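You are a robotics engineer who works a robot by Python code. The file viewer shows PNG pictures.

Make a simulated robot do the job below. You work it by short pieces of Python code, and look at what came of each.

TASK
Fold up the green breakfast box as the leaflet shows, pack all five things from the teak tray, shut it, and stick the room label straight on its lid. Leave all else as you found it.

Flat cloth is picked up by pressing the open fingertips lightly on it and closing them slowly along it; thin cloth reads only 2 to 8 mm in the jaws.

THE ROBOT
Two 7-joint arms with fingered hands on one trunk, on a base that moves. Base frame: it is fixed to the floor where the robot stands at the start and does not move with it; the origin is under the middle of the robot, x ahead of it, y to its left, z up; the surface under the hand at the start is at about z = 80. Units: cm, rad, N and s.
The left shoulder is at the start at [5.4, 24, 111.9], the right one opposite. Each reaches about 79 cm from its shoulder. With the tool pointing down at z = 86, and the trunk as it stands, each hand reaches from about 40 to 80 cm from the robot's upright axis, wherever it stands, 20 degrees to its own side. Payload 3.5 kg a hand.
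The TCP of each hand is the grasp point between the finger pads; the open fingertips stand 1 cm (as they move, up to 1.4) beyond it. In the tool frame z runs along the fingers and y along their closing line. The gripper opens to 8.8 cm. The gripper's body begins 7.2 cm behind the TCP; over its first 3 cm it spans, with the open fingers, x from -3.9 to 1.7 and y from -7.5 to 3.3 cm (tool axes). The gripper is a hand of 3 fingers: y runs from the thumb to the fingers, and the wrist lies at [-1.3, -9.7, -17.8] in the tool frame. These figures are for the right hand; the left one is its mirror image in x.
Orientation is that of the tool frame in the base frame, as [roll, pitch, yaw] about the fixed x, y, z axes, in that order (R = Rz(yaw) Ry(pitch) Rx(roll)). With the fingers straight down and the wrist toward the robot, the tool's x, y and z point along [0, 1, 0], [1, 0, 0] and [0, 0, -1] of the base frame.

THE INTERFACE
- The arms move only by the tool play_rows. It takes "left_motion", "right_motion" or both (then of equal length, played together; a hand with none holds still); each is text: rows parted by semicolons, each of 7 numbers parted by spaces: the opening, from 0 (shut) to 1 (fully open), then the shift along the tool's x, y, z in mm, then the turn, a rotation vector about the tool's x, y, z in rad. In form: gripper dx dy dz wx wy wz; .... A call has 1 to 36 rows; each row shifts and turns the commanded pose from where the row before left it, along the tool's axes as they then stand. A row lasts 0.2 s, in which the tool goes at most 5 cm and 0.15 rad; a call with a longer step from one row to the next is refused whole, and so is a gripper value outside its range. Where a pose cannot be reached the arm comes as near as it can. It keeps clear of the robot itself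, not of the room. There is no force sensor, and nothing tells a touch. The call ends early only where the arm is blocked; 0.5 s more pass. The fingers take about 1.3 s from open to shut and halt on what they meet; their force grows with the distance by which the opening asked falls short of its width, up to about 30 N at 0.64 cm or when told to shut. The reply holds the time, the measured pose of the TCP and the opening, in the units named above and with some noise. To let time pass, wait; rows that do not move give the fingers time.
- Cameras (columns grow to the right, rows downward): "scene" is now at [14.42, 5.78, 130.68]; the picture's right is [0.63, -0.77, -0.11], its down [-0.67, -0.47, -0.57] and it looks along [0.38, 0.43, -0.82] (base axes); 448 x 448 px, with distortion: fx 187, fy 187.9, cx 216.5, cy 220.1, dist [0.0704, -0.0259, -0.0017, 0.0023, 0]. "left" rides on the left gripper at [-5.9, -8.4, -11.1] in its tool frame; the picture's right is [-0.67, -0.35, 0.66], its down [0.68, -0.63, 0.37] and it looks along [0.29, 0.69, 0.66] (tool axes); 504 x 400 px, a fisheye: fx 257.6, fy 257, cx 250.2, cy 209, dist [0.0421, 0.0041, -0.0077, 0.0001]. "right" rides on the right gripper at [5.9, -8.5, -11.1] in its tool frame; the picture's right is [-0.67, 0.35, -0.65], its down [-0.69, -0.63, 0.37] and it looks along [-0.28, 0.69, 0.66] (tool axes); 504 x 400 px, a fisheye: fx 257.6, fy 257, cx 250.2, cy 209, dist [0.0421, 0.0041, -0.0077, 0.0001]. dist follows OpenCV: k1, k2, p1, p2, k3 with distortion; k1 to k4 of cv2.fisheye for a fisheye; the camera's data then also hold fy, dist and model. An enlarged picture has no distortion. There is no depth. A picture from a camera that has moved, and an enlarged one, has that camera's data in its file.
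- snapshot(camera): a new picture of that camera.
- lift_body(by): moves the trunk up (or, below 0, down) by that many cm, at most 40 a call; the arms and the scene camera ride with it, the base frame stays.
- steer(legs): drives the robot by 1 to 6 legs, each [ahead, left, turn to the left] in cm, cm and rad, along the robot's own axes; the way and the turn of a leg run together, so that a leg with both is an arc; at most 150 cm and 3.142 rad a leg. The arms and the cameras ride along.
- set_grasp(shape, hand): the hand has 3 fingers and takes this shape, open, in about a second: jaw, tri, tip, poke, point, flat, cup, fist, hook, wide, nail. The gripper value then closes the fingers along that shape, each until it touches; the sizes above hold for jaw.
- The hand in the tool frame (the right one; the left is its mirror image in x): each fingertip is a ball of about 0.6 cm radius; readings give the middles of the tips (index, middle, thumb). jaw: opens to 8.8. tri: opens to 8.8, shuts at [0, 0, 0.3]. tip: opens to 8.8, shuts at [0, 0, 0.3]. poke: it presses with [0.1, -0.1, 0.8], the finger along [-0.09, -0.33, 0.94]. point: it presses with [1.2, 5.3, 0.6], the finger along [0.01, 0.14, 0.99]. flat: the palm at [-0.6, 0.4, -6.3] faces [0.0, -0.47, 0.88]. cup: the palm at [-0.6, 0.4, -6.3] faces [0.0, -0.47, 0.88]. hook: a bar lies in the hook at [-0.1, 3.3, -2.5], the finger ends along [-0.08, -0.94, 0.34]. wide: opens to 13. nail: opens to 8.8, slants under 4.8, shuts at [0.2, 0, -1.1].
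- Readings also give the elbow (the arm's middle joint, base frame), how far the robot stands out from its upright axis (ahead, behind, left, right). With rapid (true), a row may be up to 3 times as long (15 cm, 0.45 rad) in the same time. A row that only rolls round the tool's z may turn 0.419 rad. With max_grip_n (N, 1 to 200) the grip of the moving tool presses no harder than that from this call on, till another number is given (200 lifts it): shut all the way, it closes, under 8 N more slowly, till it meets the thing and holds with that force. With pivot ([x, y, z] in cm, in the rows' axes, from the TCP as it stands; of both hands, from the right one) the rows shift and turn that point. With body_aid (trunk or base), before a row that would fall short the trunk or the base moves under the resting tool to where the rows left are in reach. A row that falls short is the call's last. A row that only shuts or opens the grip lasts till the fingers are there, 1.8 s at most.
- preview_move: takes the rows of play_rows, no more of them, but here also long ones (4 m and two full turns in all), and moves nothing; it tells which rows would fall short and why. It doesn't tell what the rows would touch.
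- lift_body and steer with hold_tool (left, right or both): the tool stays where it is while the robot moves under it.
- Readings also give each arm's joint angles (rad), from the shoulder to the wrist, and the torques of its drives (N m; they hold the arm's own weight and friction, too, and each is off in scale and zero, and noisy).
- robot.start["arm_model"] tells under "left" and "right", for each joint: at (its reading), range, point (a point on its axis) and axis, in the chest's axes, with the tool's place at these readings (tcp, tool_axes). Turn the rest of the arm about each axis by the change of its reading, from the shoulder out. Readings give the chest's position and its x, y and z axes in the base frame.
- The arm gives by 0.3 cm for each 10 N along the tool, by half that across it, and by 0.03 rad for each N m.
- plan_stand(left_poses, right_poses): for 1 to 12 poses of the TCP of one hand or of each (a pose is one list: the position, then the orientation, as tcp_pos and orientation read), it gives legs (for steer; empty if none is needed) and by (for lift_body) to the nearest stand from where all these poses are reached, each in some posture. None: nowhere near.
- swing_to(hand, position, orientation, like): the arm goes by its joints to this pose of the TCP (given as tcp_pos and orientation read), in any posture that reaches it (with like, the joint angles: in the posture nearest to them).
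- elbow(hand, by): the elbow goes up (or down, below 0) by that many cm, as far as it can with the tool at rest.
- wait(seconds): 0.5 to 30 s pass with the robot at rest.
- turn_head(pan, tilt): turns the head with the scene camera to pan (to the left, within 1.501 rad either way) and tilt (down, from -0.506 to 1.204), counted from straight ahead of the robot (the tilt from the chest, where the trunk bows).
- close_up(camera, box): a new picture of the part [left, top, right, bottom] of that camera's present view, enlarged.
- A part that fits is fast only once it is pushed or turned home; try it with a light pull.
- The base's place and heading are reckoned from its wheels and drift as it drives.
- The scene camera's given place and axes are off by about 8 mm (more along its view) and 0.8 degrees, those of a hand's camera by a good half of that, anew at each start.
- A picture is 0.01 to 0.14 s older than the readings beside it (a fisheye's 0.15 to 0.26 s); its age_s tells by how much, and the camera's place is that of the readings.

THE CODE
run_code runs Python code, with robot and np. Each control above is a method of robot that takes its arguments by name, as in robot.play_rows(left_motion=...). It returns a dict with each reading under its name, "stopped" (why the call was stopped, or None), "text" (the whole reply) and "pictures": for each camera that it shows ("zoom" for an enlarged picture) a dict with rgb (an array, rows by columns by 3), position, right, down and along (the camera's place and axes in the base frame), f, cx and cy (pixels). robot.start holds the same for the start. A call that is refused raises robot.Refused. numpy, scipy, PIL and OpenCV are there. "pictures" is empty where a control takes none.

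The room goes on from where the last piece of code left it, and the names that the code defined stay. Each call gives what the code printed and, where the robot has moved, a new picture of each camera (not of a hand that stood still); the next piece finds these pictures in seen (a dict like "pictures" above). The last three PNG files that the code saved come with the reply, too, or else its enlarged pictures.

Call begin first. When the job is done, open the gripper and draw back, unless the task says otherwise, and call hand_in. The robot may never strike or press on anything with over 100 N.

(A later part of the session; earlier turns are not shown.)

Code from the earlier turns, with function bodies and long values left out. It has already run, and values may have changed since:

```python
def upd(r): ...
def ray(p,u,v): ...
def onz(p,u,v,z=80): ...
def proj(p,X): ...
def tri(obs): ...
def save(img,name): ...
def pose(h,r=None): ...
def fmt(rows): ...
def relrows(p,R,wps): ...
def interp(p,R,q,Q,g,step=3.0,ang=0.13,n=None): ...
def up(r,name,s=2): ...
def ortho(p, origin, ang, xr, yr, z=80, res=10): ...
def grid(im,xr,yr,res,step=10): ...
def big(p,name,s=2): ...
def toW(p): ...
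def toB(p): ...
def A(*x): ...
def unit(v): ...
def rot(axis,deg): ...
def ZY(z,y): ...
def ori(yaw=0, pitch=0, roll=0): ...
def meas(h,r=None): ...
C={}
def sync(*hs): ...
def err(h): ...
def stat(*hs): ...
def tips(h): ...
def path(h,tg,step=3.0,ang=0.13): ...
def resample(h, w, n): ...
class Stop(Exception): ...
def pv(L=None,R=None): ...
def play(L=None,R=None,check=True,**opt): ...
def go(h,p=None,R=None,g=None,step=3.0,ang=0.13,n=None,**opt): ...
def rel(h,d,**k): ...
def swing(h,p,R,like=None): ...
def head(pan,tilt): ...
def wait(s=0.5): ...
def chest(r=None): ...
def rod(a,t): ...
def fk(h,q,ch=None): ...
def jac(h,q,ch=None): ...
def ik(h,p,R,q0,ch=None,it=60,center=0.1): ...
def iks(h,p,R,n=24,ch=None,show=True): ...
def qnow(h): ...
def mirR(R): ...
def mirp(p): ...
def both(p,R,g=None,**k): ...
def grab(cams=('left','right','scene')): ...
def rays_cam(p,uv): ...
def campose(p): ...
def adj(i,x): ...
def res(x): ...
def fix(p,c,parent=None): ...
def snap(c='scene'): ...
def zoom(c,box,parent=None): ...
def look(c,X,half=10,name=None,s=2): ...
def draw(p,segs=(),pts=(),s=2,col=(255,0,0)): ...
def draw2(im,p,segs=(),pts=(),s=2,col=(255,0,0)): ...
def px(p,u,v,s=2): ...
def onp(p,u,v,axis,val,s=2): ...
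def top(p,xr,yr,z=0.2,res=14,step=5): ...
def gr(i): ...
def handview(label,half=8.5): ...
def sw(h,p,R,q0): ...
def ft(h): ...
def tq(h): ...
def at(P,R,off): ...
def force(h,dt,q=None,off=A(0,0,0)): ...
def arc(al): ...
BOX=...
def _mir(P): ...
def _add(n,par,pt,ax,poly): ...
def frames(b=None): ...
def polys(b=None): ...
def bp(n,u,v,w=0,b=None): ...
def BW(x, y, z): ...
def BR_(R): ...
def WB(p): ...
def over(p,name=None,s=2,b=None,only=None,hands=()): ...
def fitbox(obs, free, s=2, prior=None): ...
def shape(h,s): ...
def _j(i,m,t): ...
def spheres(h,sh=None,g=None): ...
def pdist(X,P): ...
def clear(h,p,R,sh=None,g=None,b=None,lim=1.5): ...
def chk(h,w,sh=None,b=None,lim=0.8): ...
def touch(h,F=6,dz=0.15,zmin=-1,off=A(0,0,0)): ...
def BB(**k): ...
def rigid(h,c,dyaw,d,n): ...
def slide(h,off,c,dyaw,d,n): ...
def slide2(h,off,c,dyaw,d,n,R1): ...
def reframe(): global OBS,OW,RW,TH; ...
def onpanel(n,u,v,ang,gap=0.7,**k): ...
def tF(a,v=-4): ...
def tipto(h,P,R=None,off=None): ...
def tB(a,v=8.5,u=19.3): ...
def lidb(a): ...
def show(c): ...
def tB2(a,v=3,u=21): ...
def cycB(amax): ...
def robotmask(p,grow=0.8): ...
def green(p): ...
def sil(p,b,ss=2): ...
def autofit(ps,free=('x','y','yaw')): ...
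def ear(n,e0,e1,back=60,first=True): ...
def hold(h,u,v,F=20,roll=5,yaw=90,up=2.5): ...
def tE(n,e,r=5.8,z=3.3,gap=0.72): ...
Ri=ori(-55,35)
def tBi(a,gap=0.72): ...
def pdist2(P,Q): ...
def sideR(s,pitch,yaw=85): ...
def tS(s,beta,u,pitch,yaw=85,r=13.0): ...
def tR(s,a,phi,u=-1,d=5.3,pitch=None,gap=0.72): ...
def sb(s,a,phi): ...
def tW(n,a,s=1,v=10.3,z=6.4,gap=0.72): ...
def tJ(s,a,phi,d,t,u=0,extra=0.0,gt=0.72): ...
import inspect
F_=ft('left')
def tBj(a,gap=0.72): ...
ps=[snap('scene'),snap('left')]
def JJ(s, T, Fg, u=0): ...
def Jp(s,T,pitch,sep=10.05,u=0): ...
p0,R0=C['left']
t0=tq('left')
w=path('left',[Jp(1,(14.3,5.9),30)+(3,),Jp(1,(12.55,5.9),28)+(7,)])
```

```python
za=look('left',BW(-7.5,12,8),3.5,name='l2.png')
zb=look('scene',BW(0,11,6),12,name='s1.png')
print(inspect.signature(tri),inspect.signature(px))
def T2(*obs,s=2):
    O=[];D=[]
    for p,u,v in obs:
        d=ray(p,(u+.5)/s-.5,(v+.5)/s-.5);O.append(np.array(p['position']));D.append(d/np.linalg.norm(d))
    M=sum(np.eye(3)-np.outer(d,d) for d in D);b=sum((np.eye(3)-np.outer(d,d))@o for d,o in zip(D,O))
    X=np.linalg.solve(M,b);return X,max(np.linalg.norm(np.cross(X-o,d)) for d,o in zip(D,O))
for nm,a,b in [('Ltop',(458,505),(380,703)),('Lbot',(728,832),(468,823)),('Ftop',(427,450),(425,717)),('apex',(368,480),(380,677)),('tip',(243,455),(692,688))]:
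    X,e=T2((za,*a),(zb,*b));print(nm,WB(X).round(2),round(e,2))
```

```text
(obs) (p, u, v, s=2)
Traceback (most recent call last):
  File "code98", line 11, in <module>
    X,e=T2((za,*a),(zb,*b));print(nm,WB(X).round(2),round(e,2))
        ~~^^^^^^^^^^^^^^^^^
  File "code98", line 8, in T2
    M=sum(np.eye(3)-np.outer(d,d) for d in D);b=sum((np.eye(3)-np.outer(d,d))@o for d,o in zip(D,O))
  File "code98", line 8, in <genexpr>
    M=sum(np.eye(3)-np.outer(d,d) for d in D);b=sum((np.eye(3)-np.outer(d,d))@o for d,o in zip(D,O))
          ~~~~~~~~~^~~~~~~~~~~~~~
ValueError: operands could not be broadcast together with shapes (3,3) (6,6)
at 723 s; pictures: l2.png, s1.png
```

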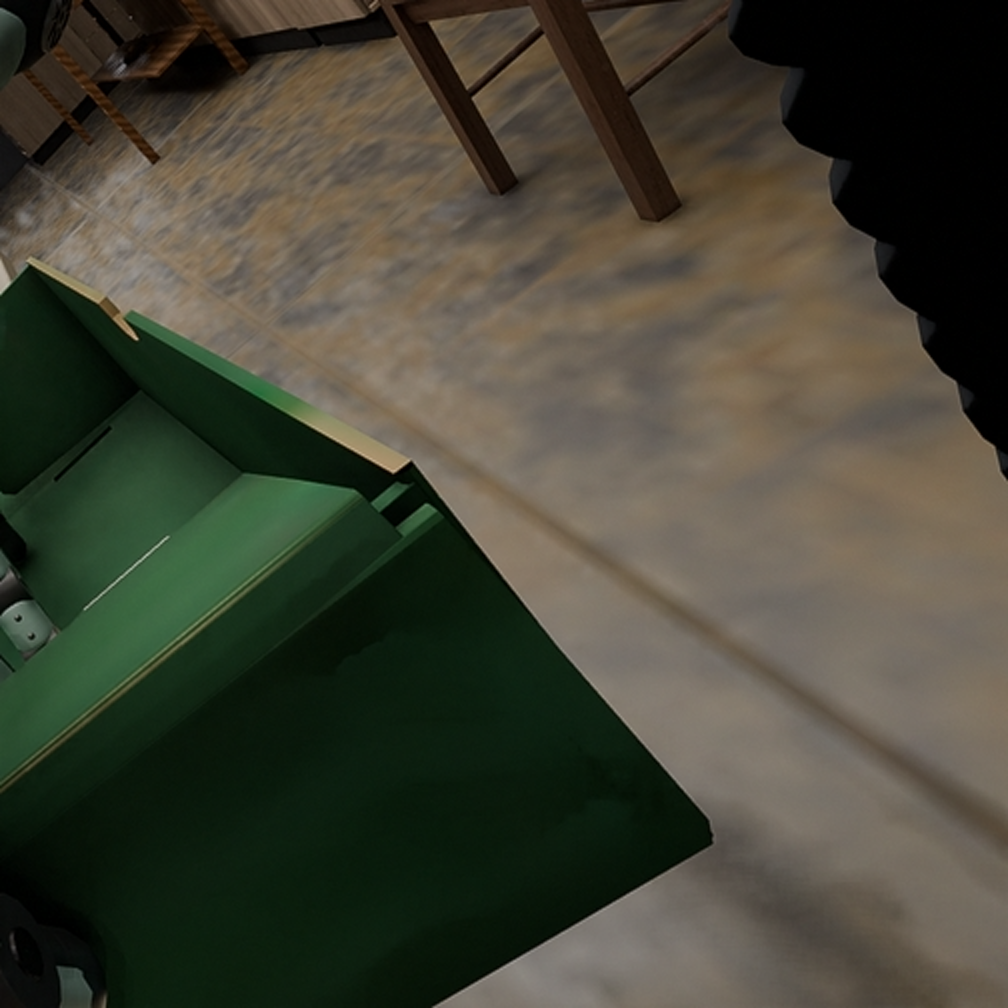

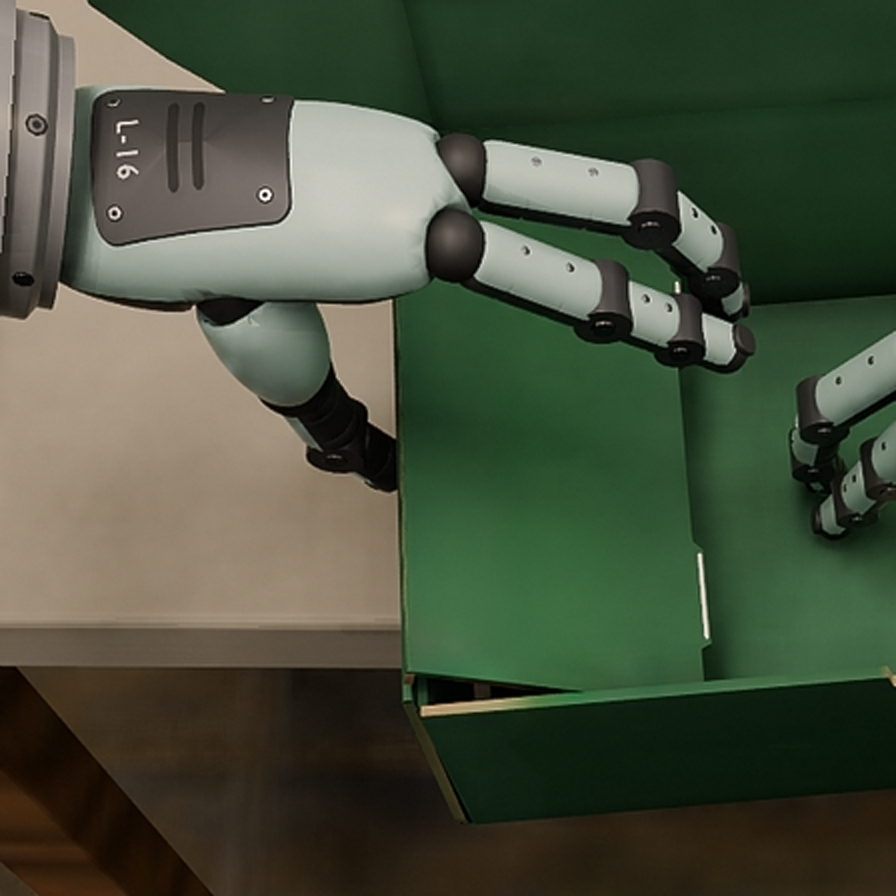

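```python
def T2(*obs,s=2):
    return tri([(p,)+tuple((np.array([u,v])+.5)/s-.5) for p,u,v in obs])
wait(0.5)
print(force('left',tq('left')-t0),[WB(t).round(2) for t in tips('left')])
try:
  for nm,a,b in [('Ltop',(444,515),(403,700)),('Lbot',(712,843),(466,823)),('Ftop',(412,461),(423,716)),('apex',(355,490),(405,672)),('tip',(243,473),(704,682))]:
    print(nm,T2((za,*a),(zb,*b)))
except Exception as e: print(e)
```

```text
[ 0.71 -4.56  1.05] [array([-0.64,  3.75, 10.6 ]), array([ 0.78,  3.67, 10.52]), array([-0.11, 12.45,  6.11])]
Ltop (array([-10.03,  10.13,   7.32]), [np.float64(0.1830607594510499), np.float64(0.1830607594510489)])
Lbot (array([-9.89,  9.94, -0.48]), [np.float64(0.04904932553104751), np.float64(0.04904932553104079)])
Ftop (array([-10.4 ,   9.52,   7.6 ]), [np.float64(0.007319332961983192), np.float64(0.007319332961984415)])
apex (array([-9.61,  9.92,  8.11]), [np.float64(0.10004529410092894), np.float64(0.10004529410093216)])
tip (array([-8.53,  3.19,  5.05]), [np.float64(0.21532714929804161), np.float64(0.21532714929804098)])
at 726 s; pictures: scene
```

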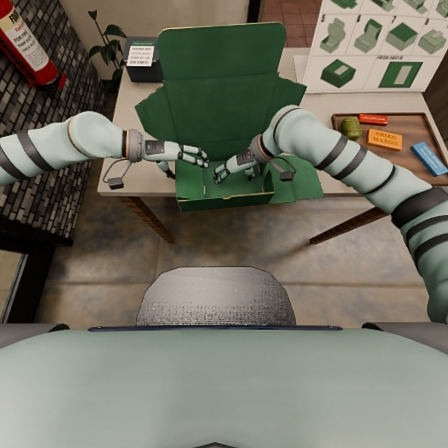

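```python
BOX['x']+=0.33*np.sin(np.radians(5.2));BOX['y']-=0.33
BOX.update(L=90,L1=20,L2=95)
def jpath(s,keys,u=0,dmin=0.38):
    # keys: list of (Tv,Tz,Fv,Fz); rows equally spaced in jaw width
    K=np.array(keys,float);tt=np.linspace(0,len(K)-1,400)
    X=np.stack([np.interp(tt,np.arange(len(K)),K[:,i]) for i in range(4)],1)
    sep=np.hypot(X[:,0]-X[:,2],X[:,1]-X[:,3]);n=max(1,int((sep[0]-sep[-1])/dmin))
    out=[]
    for sv in np.linspace(sep[0],sep[-1],n+1)[1:]:
        i=int(np.argmin(abs(sep-sv)));out.append(JJ(s,X[i,:2],X[i,2:],u)+(1,))
    return out
tg=jpath(1,[(12.88,5.9,4.0,10.6),(12.8,5.9,5.4,8.3),(12.8,5.9,6.3,6.7),(12.75,5.4,7.48,5.14)])
w=path('left',tg);print(len(w),len(tg));play(L=w)
wait(1.5)
print(force('left',tq('left')-t0),[WB(t).round(2) for t in tips('left')]);stat('left')
za=look('left',BW(-7.5,12,8),3.5,name='l2.png')
zc=look('right',BW(-3,11,5),7,name='r1.png')
zb=look('scene',BW(0,11,6),12,name='s1.png')
```

```text
12 12
[ 2.17 -3.07 -0.08] [array([-0.71,  7.77,  5.24]), array([0.69, 7.73, 5.19]), array([-0.26, 12.57,  5.41])]
left p [-2.2   8.51  5.62] z [-0.01  0.05 -1.  ] y [ 0.09 -0.99 -0.05] err [-0.22 -0.08  0.15] [0.3  0.03 0.06] w 3.6 
    q [ 1.41  1.06 -1.41  2.01 -1.78  0.88  2.62] elb [-12.75  42.67  31.35]
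at 735 s; pictures: scene, left, l2.png, r1.png, s1.png
```

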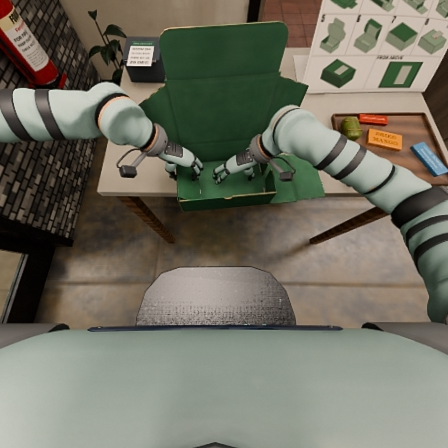

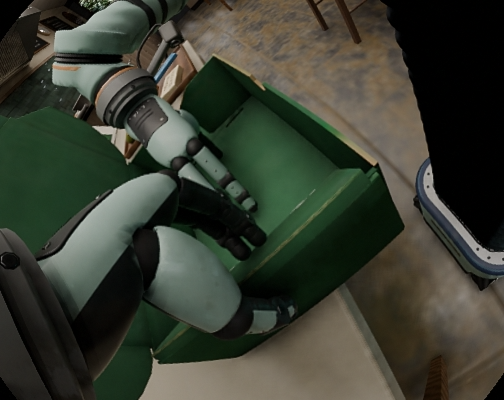

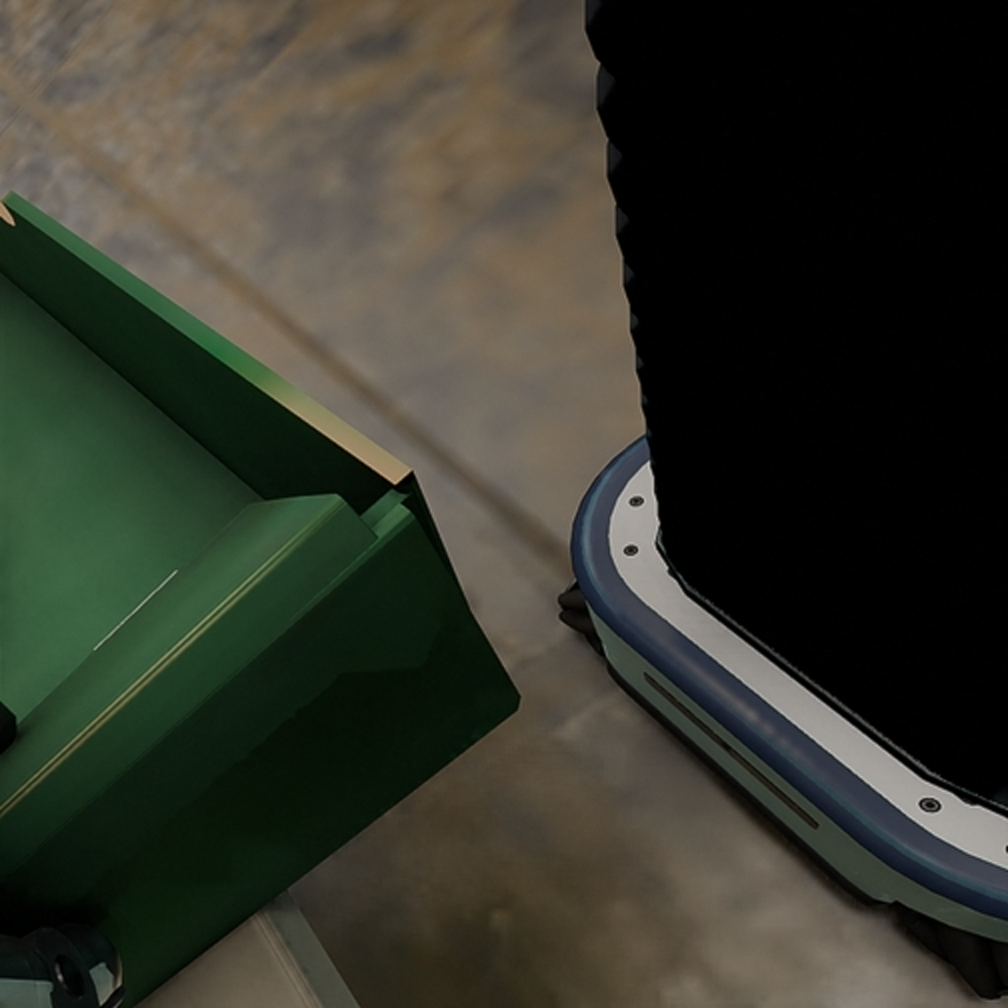

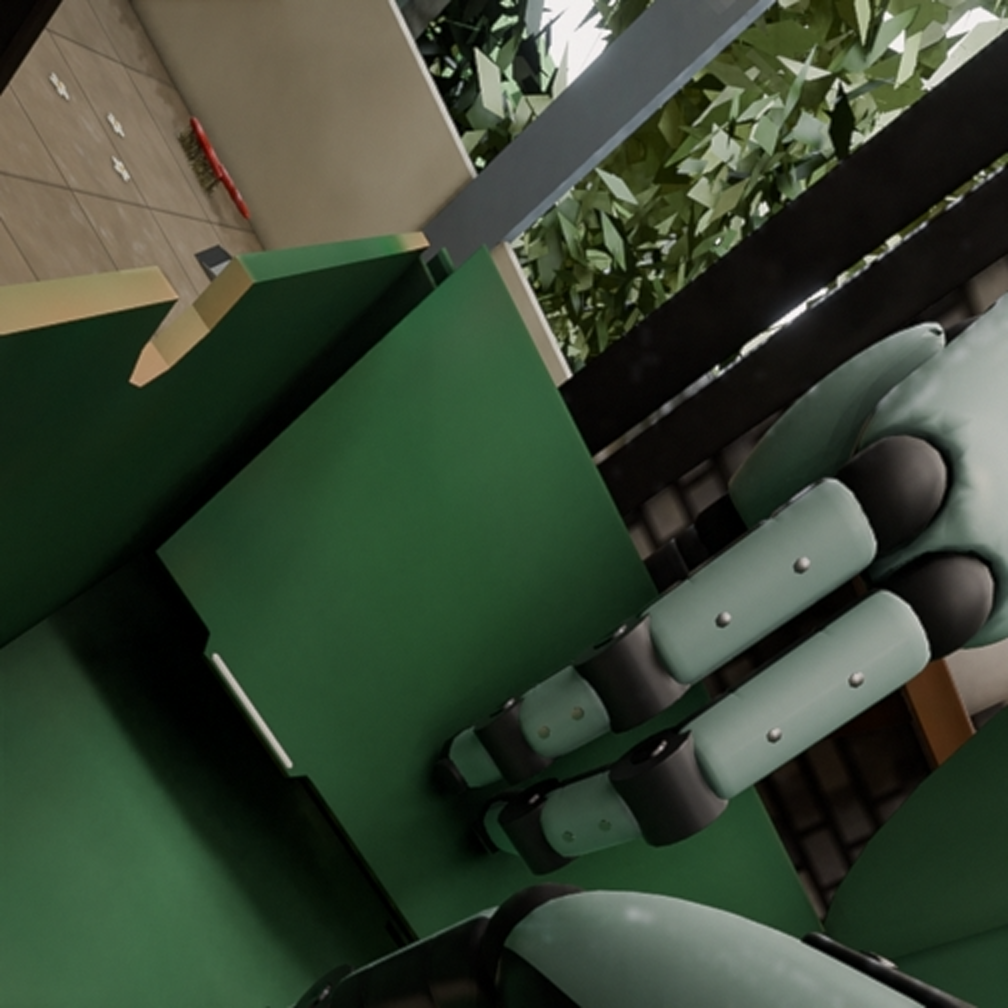

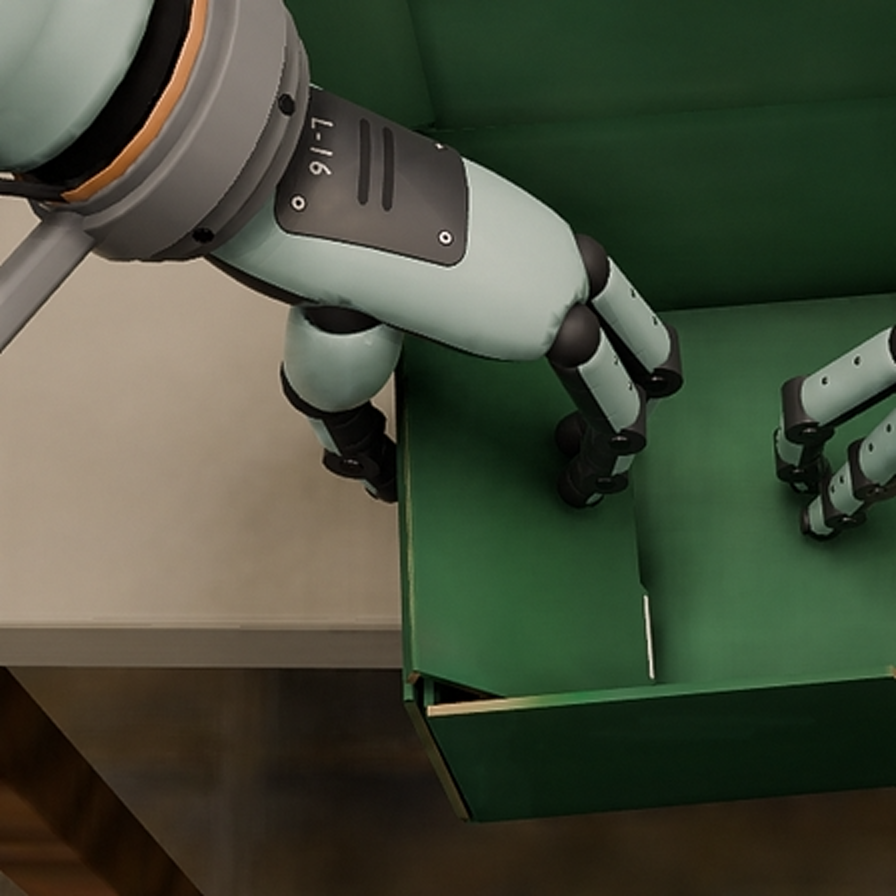

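```python
tg=jpath(1,[(12.75,5.4,7.48,5.14),(12.7,4.6,8.92,4.17),(12.7,4.1,9.9,3.75)])
w=path('left',tg);print(len(w),len(tg));play(L=w)
wait(1.5)
print(force('left',tq('left')-t0),[WB(t).round(2) for t in tips('left')]);stat('left')
za=look('left',BW(-7.5,12,8),3.5,name='l2.png')
zc=look('right',BW(-3,11,5),7,name='r1.png')
zb=look('scene',BW(0,11,6),12,name='s1.png')
```

```text
6 6
[ 1.77 -0.97 -0.5 ] [array([-0.64,  9.92,  3.79]), array([0.74, 9.87, 4.  ]), array([-0.11, 12.37,  4.29])]
left p [-2.23  9.63  4.33] z [-0.01  0.13 -0.99] y [ 0.09 -0.99 -0.13] err [-0.14 -0.12  0.21] [ 0.2  -0.15  0.06] w 1.47 
    q [ 1.43  1.05 -1.45  2.   -1.83  0.93  2.62] elb [-12.58  42.23  31.43]
at 742 s; pictures: scene, left, l2.png, r1.png, s1.png
```

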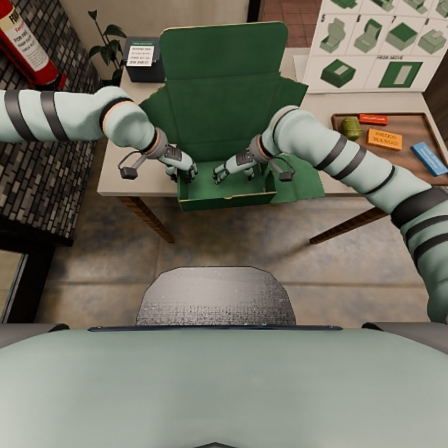

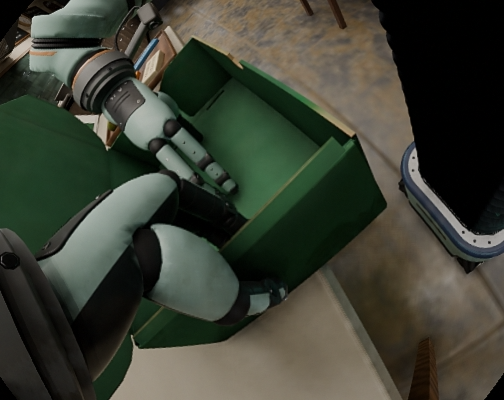

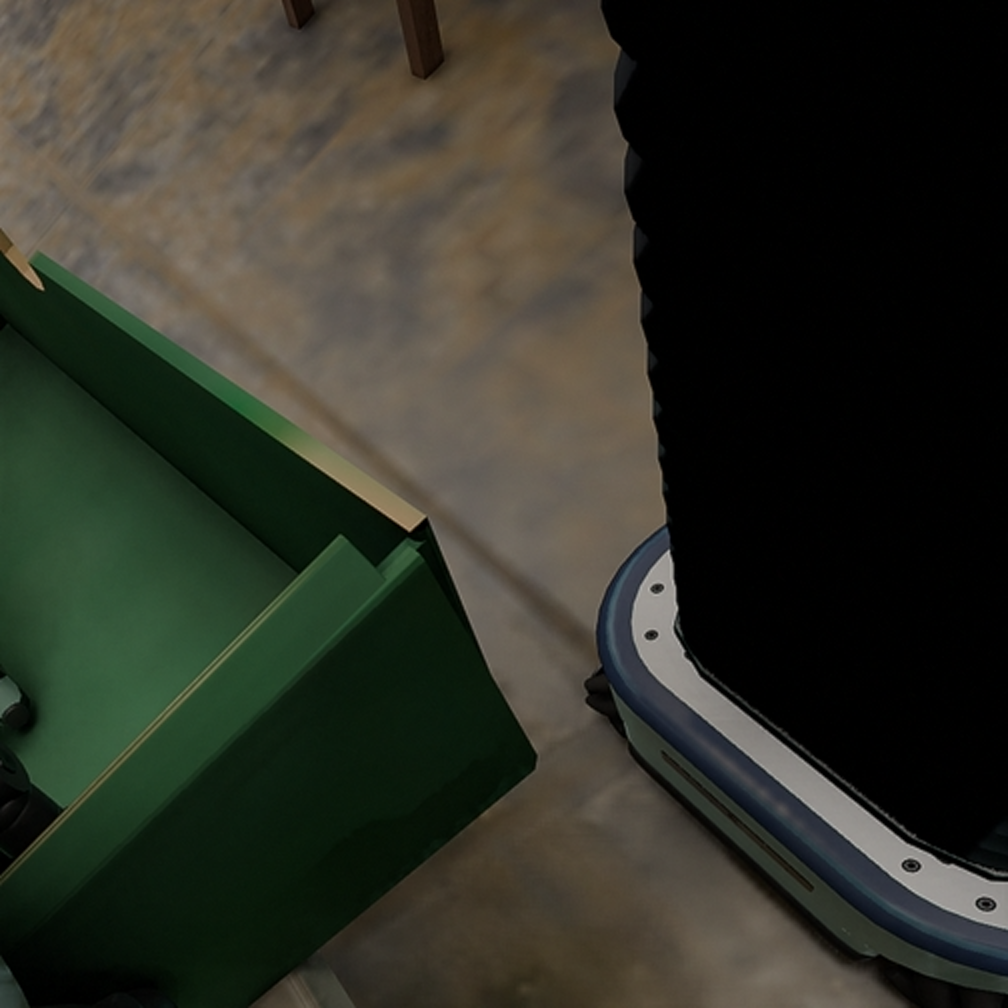

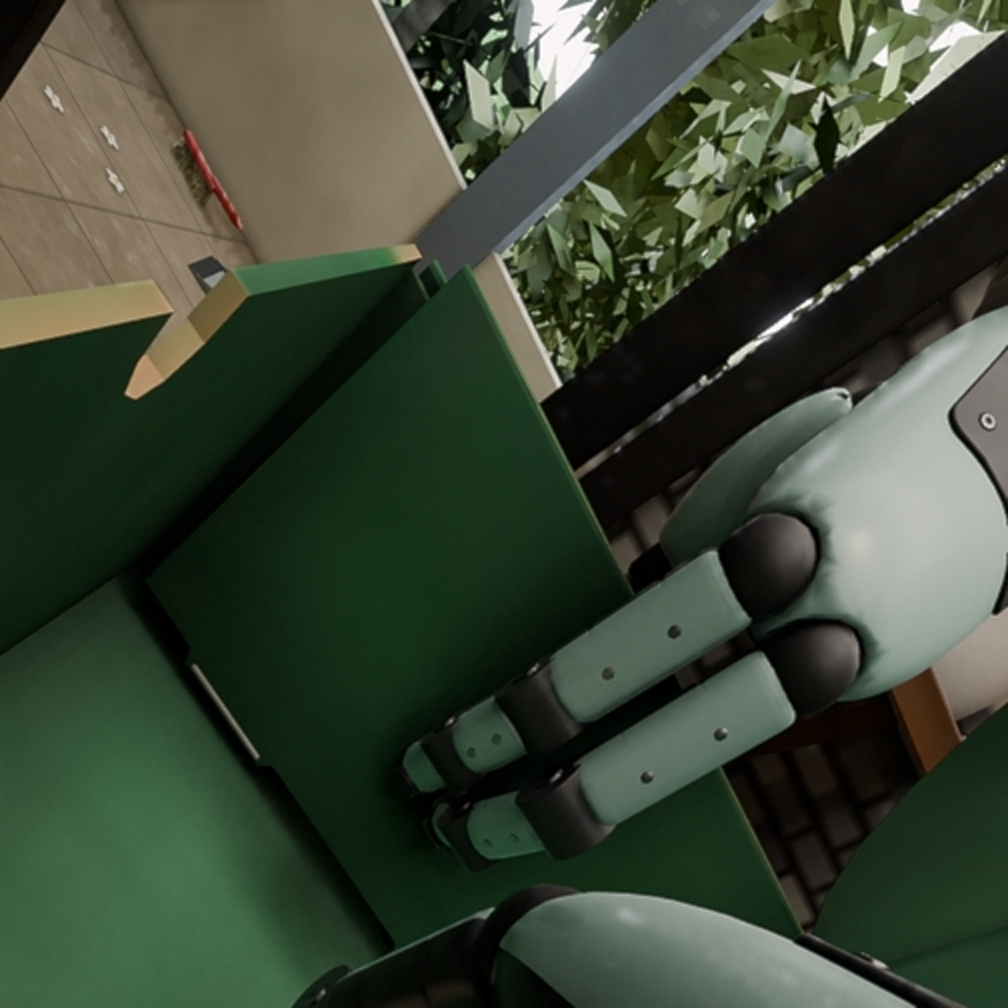

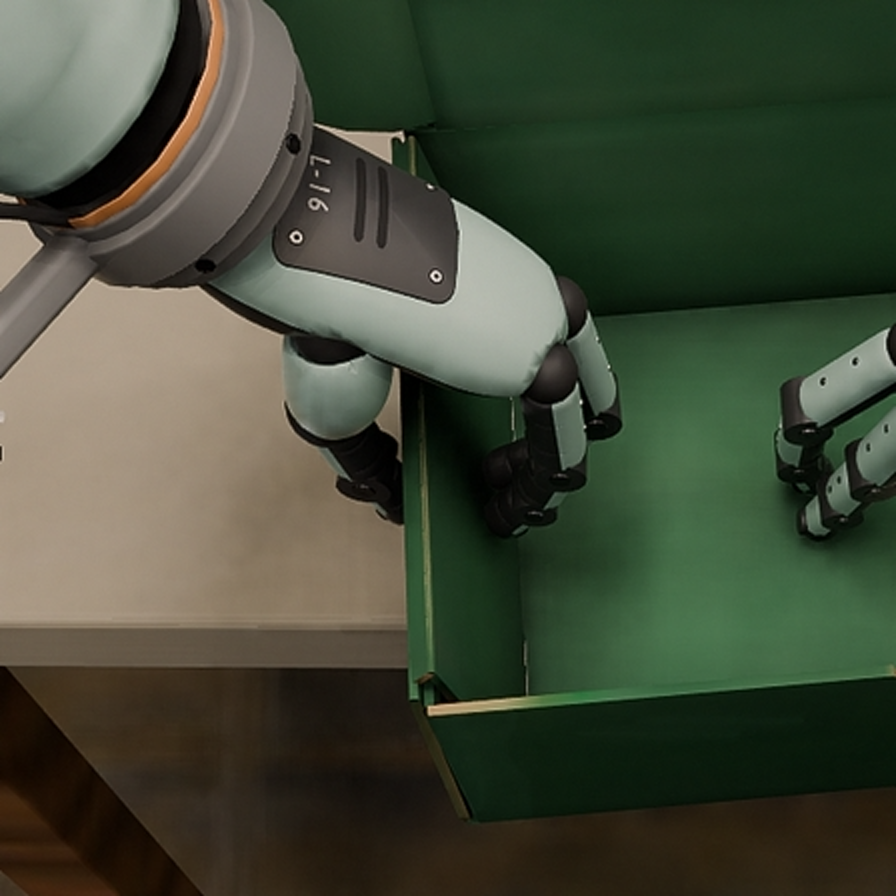

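```python
tg=[JJ(1,(12.6,3.8),(10.3,3.6))+(1,),JJ(1,(12.55,3.6),(10.65,3.5))+(1,)]
w=path('left',tg);print([round(x[2],3) for x in w]);play(L=w)
wait(1.5)
print(force('left',tq('left')-t0),[WB(t).round(2) for t in tips('left')]);stat('left')
za=look('left',BW(-7.5,12,8),3.5,name='l2.png')
zc=look('right',BW(-3,11,5),7,name='r1.png')
zb=look('scene',BW(0,11,6),12,name='s1.png')
```

```text
[0.12, 0.074]
[-0.25 -1.41 -0.15] [array([-0.73, 10.72,  3.62]), array([ 0.7 , 10.55,  3.79]), array([-0.09, 12.24,  3.93])]
left p [-2.26 10.01  3.99] z [-0.    0.06 -1.  ] y [ 0.09 -0.99 -0.06] err [-0.14 -0.06  0.24] [ 0.19 -0.16  0.  ] w 1.05 
    q [ 1.37  1.09 -1.42  2.   -1.78  0.85  2.57] elb [-13.45  44.13  30.52]
at 749 s; pictures: scene, left, l2.png, r1.png, s1.png
```

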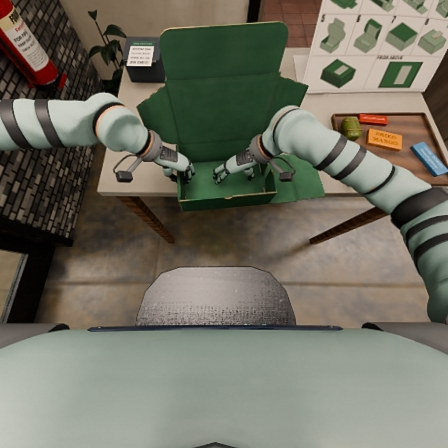

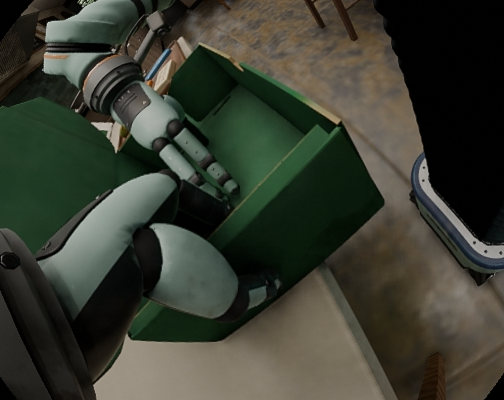

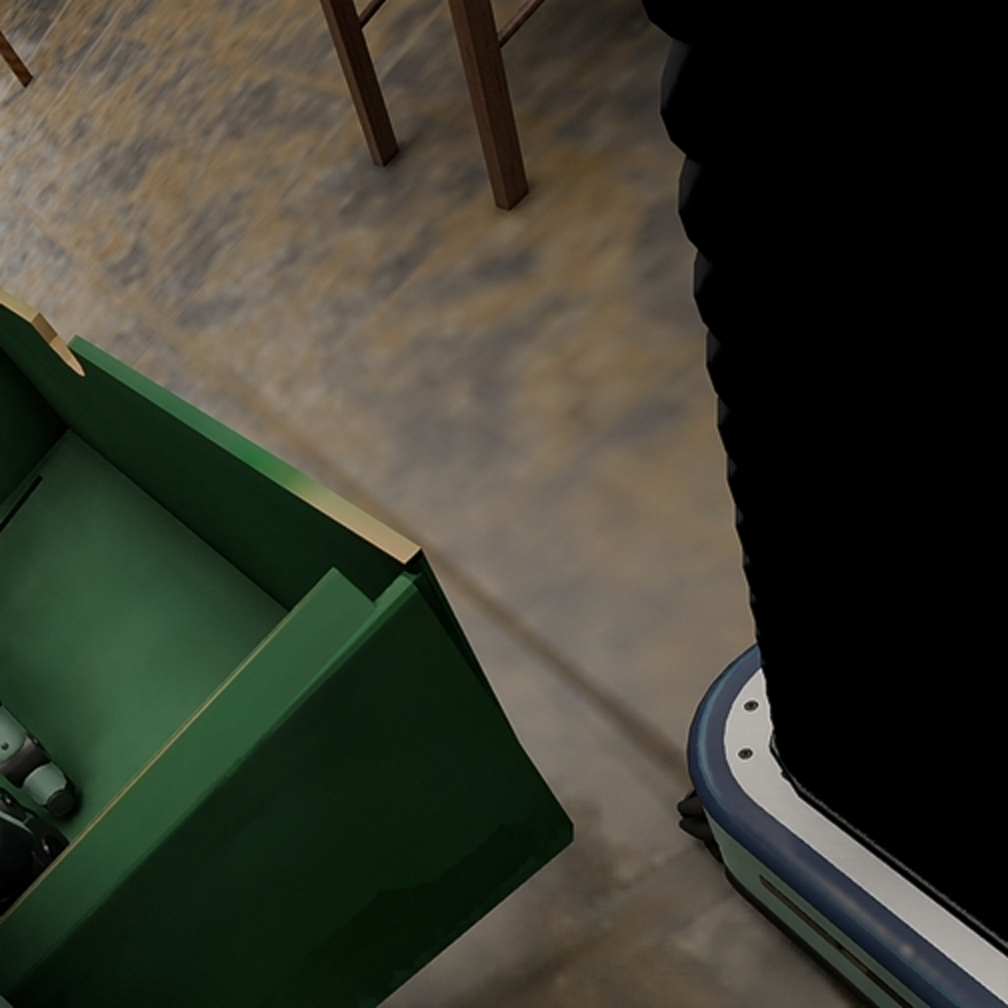

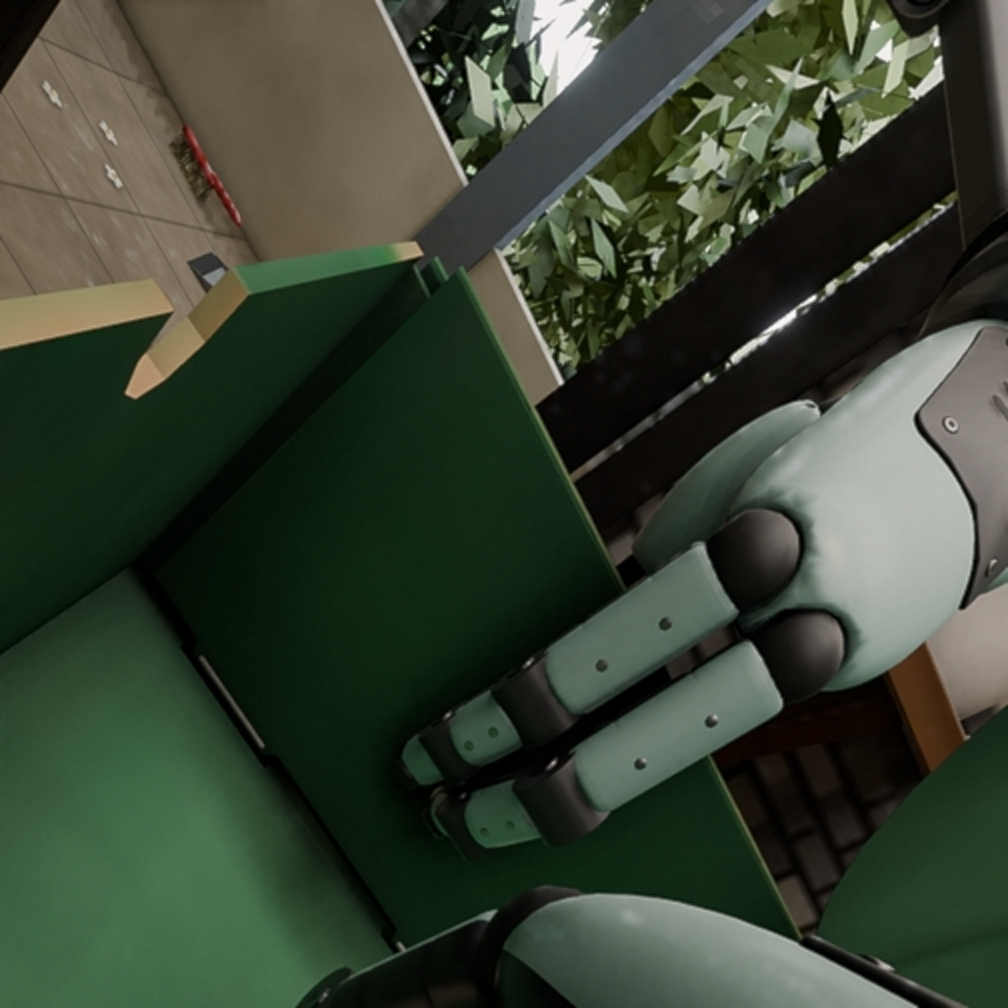

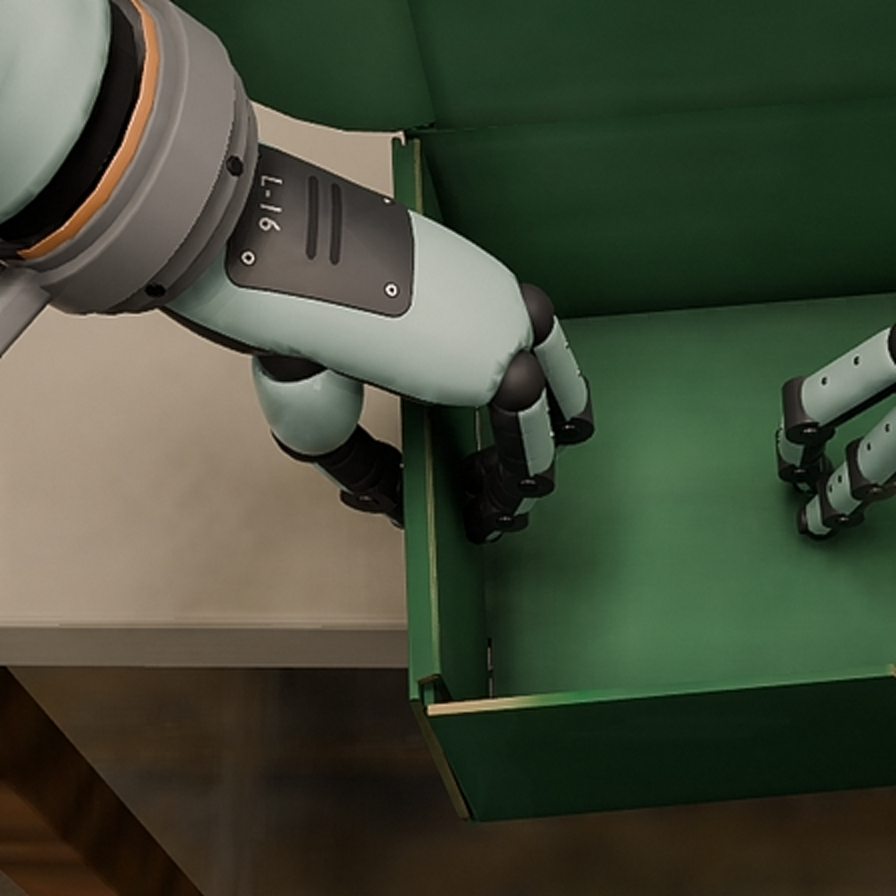

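```python
zc=look('right',BW(-4,11.3,0.3),2.5,name='r0.png')
go('left',g=0.0,n=1,check=False);wait(1.5)
print(force('left',tq('left')-t0),[WB(t).round(2) for t in tips('left')]);stat('left')
zc=look('right',BW(-4,11.3,0.3),2.5,name='r1.png')
zb=look('scene',BW(-4,11,3),6,name='s1.png')
```

```text
[ 0.81 -1.69 -0.97] [array([-0.77, 10.71,  3.59]), array([ 0.73, 10.64,  3.63]), array([-0.08, 12.24,  3.76])]
left p [-2.25 10.    3.82] z [-0.    0.06 -1.  ] y [ 0.09 -0.99 -0.06] err [-0.13 -0.07  0.07] [ 0.19 -0.16  0.  ] w 0.76 
    q [ 1.37  1.09 -1.42  2.   -1.78  0.85  2.57] elb [-13.45  44.13  30.52]
at 756 s; pictures: scene, r0.png, r1.png, s1.png
```

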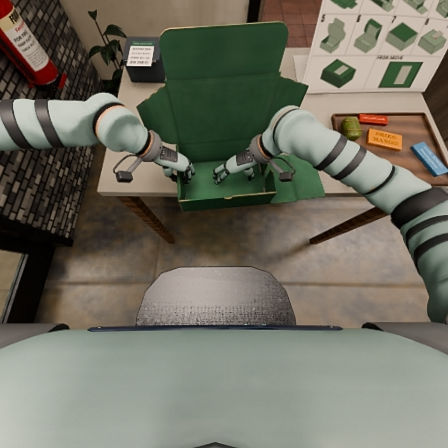

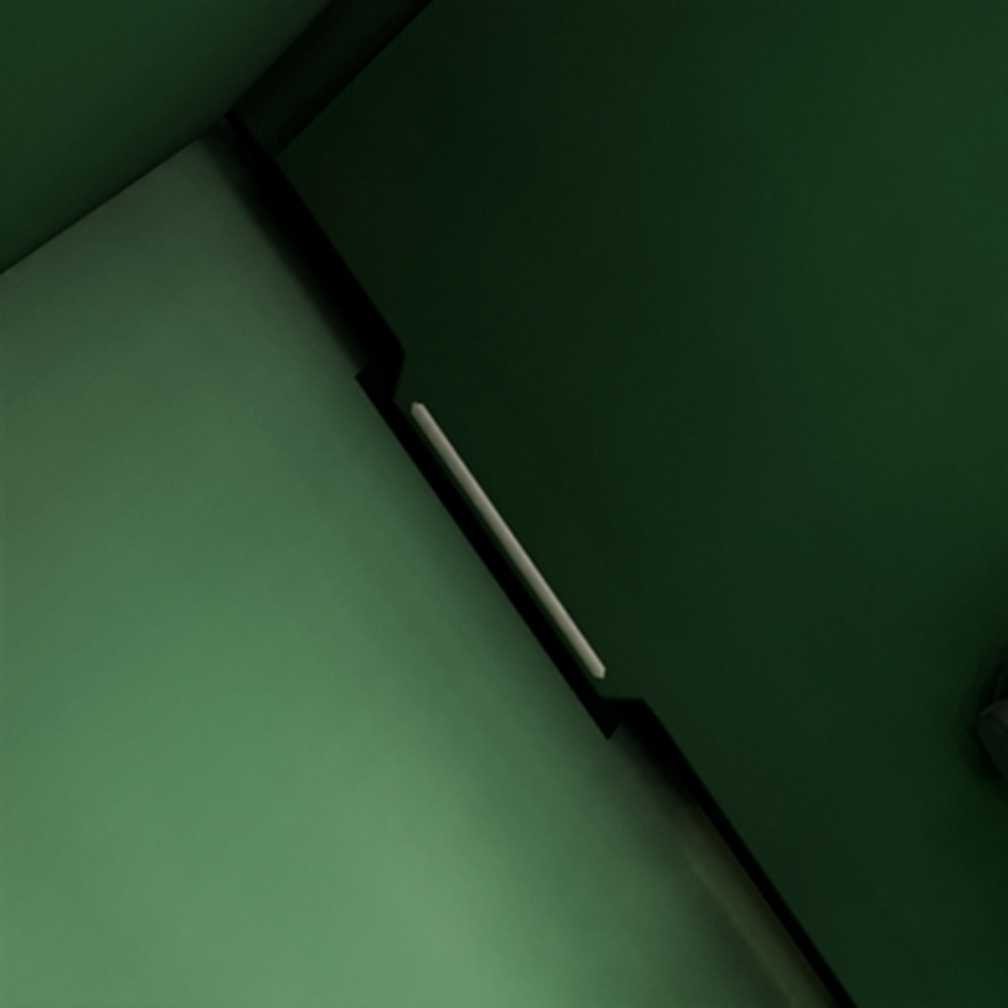

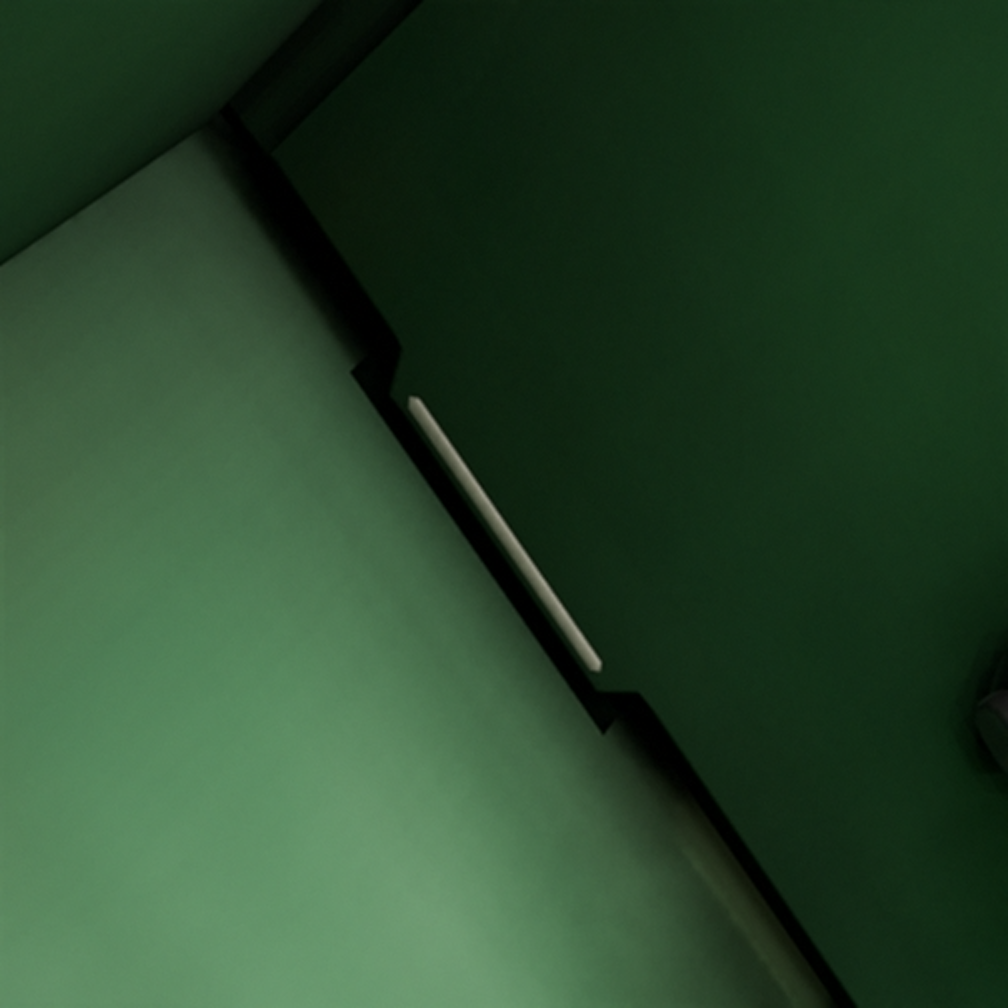

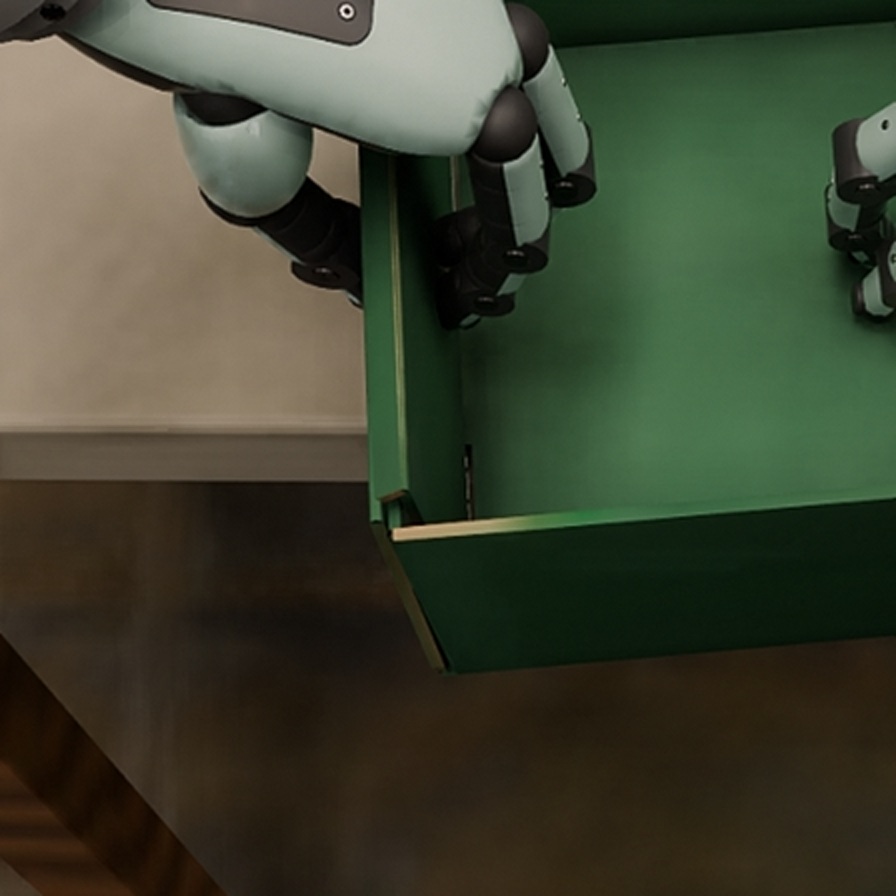

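```python
rel('left',(0,0,-0.6),n=4,check=False);wait(1.0)
print(force('left',tq('left')-t0),[WB(t).round(2) for t in tips('left')]);stat('left')
zc=look('right',BW(-4,11.3,0.3),2.5,name='r1.png')
za=look('left',BW(-7.5,12,8),2.5,name='l2.png')
zb=look('scene',BW(-4,11,3),6,name='s1.png')
```

```text
[ -0.21  -4.82 -13.99] [array([-0.67, 10.76,  3.54]), array([ 0.72, 10.77,  3.56]), array([-0.08, 12.29,  3.72])]
left p [-2.26 10.06  3.78] z [ 0.    0.05 -1.  ] y [ 0.09 -0.99 -0.05] err [-0.14 -0.01  0.63] [ 0.09 -0.39 -0.05] w 0.81 
    q [ 1.36  1.08 -1.42  2.   -1.79  0.84  2.57] elb [-13.81  43.59  30.45]
at 762 s; pictures: scene, r1.png, l2.png, s1.png
```

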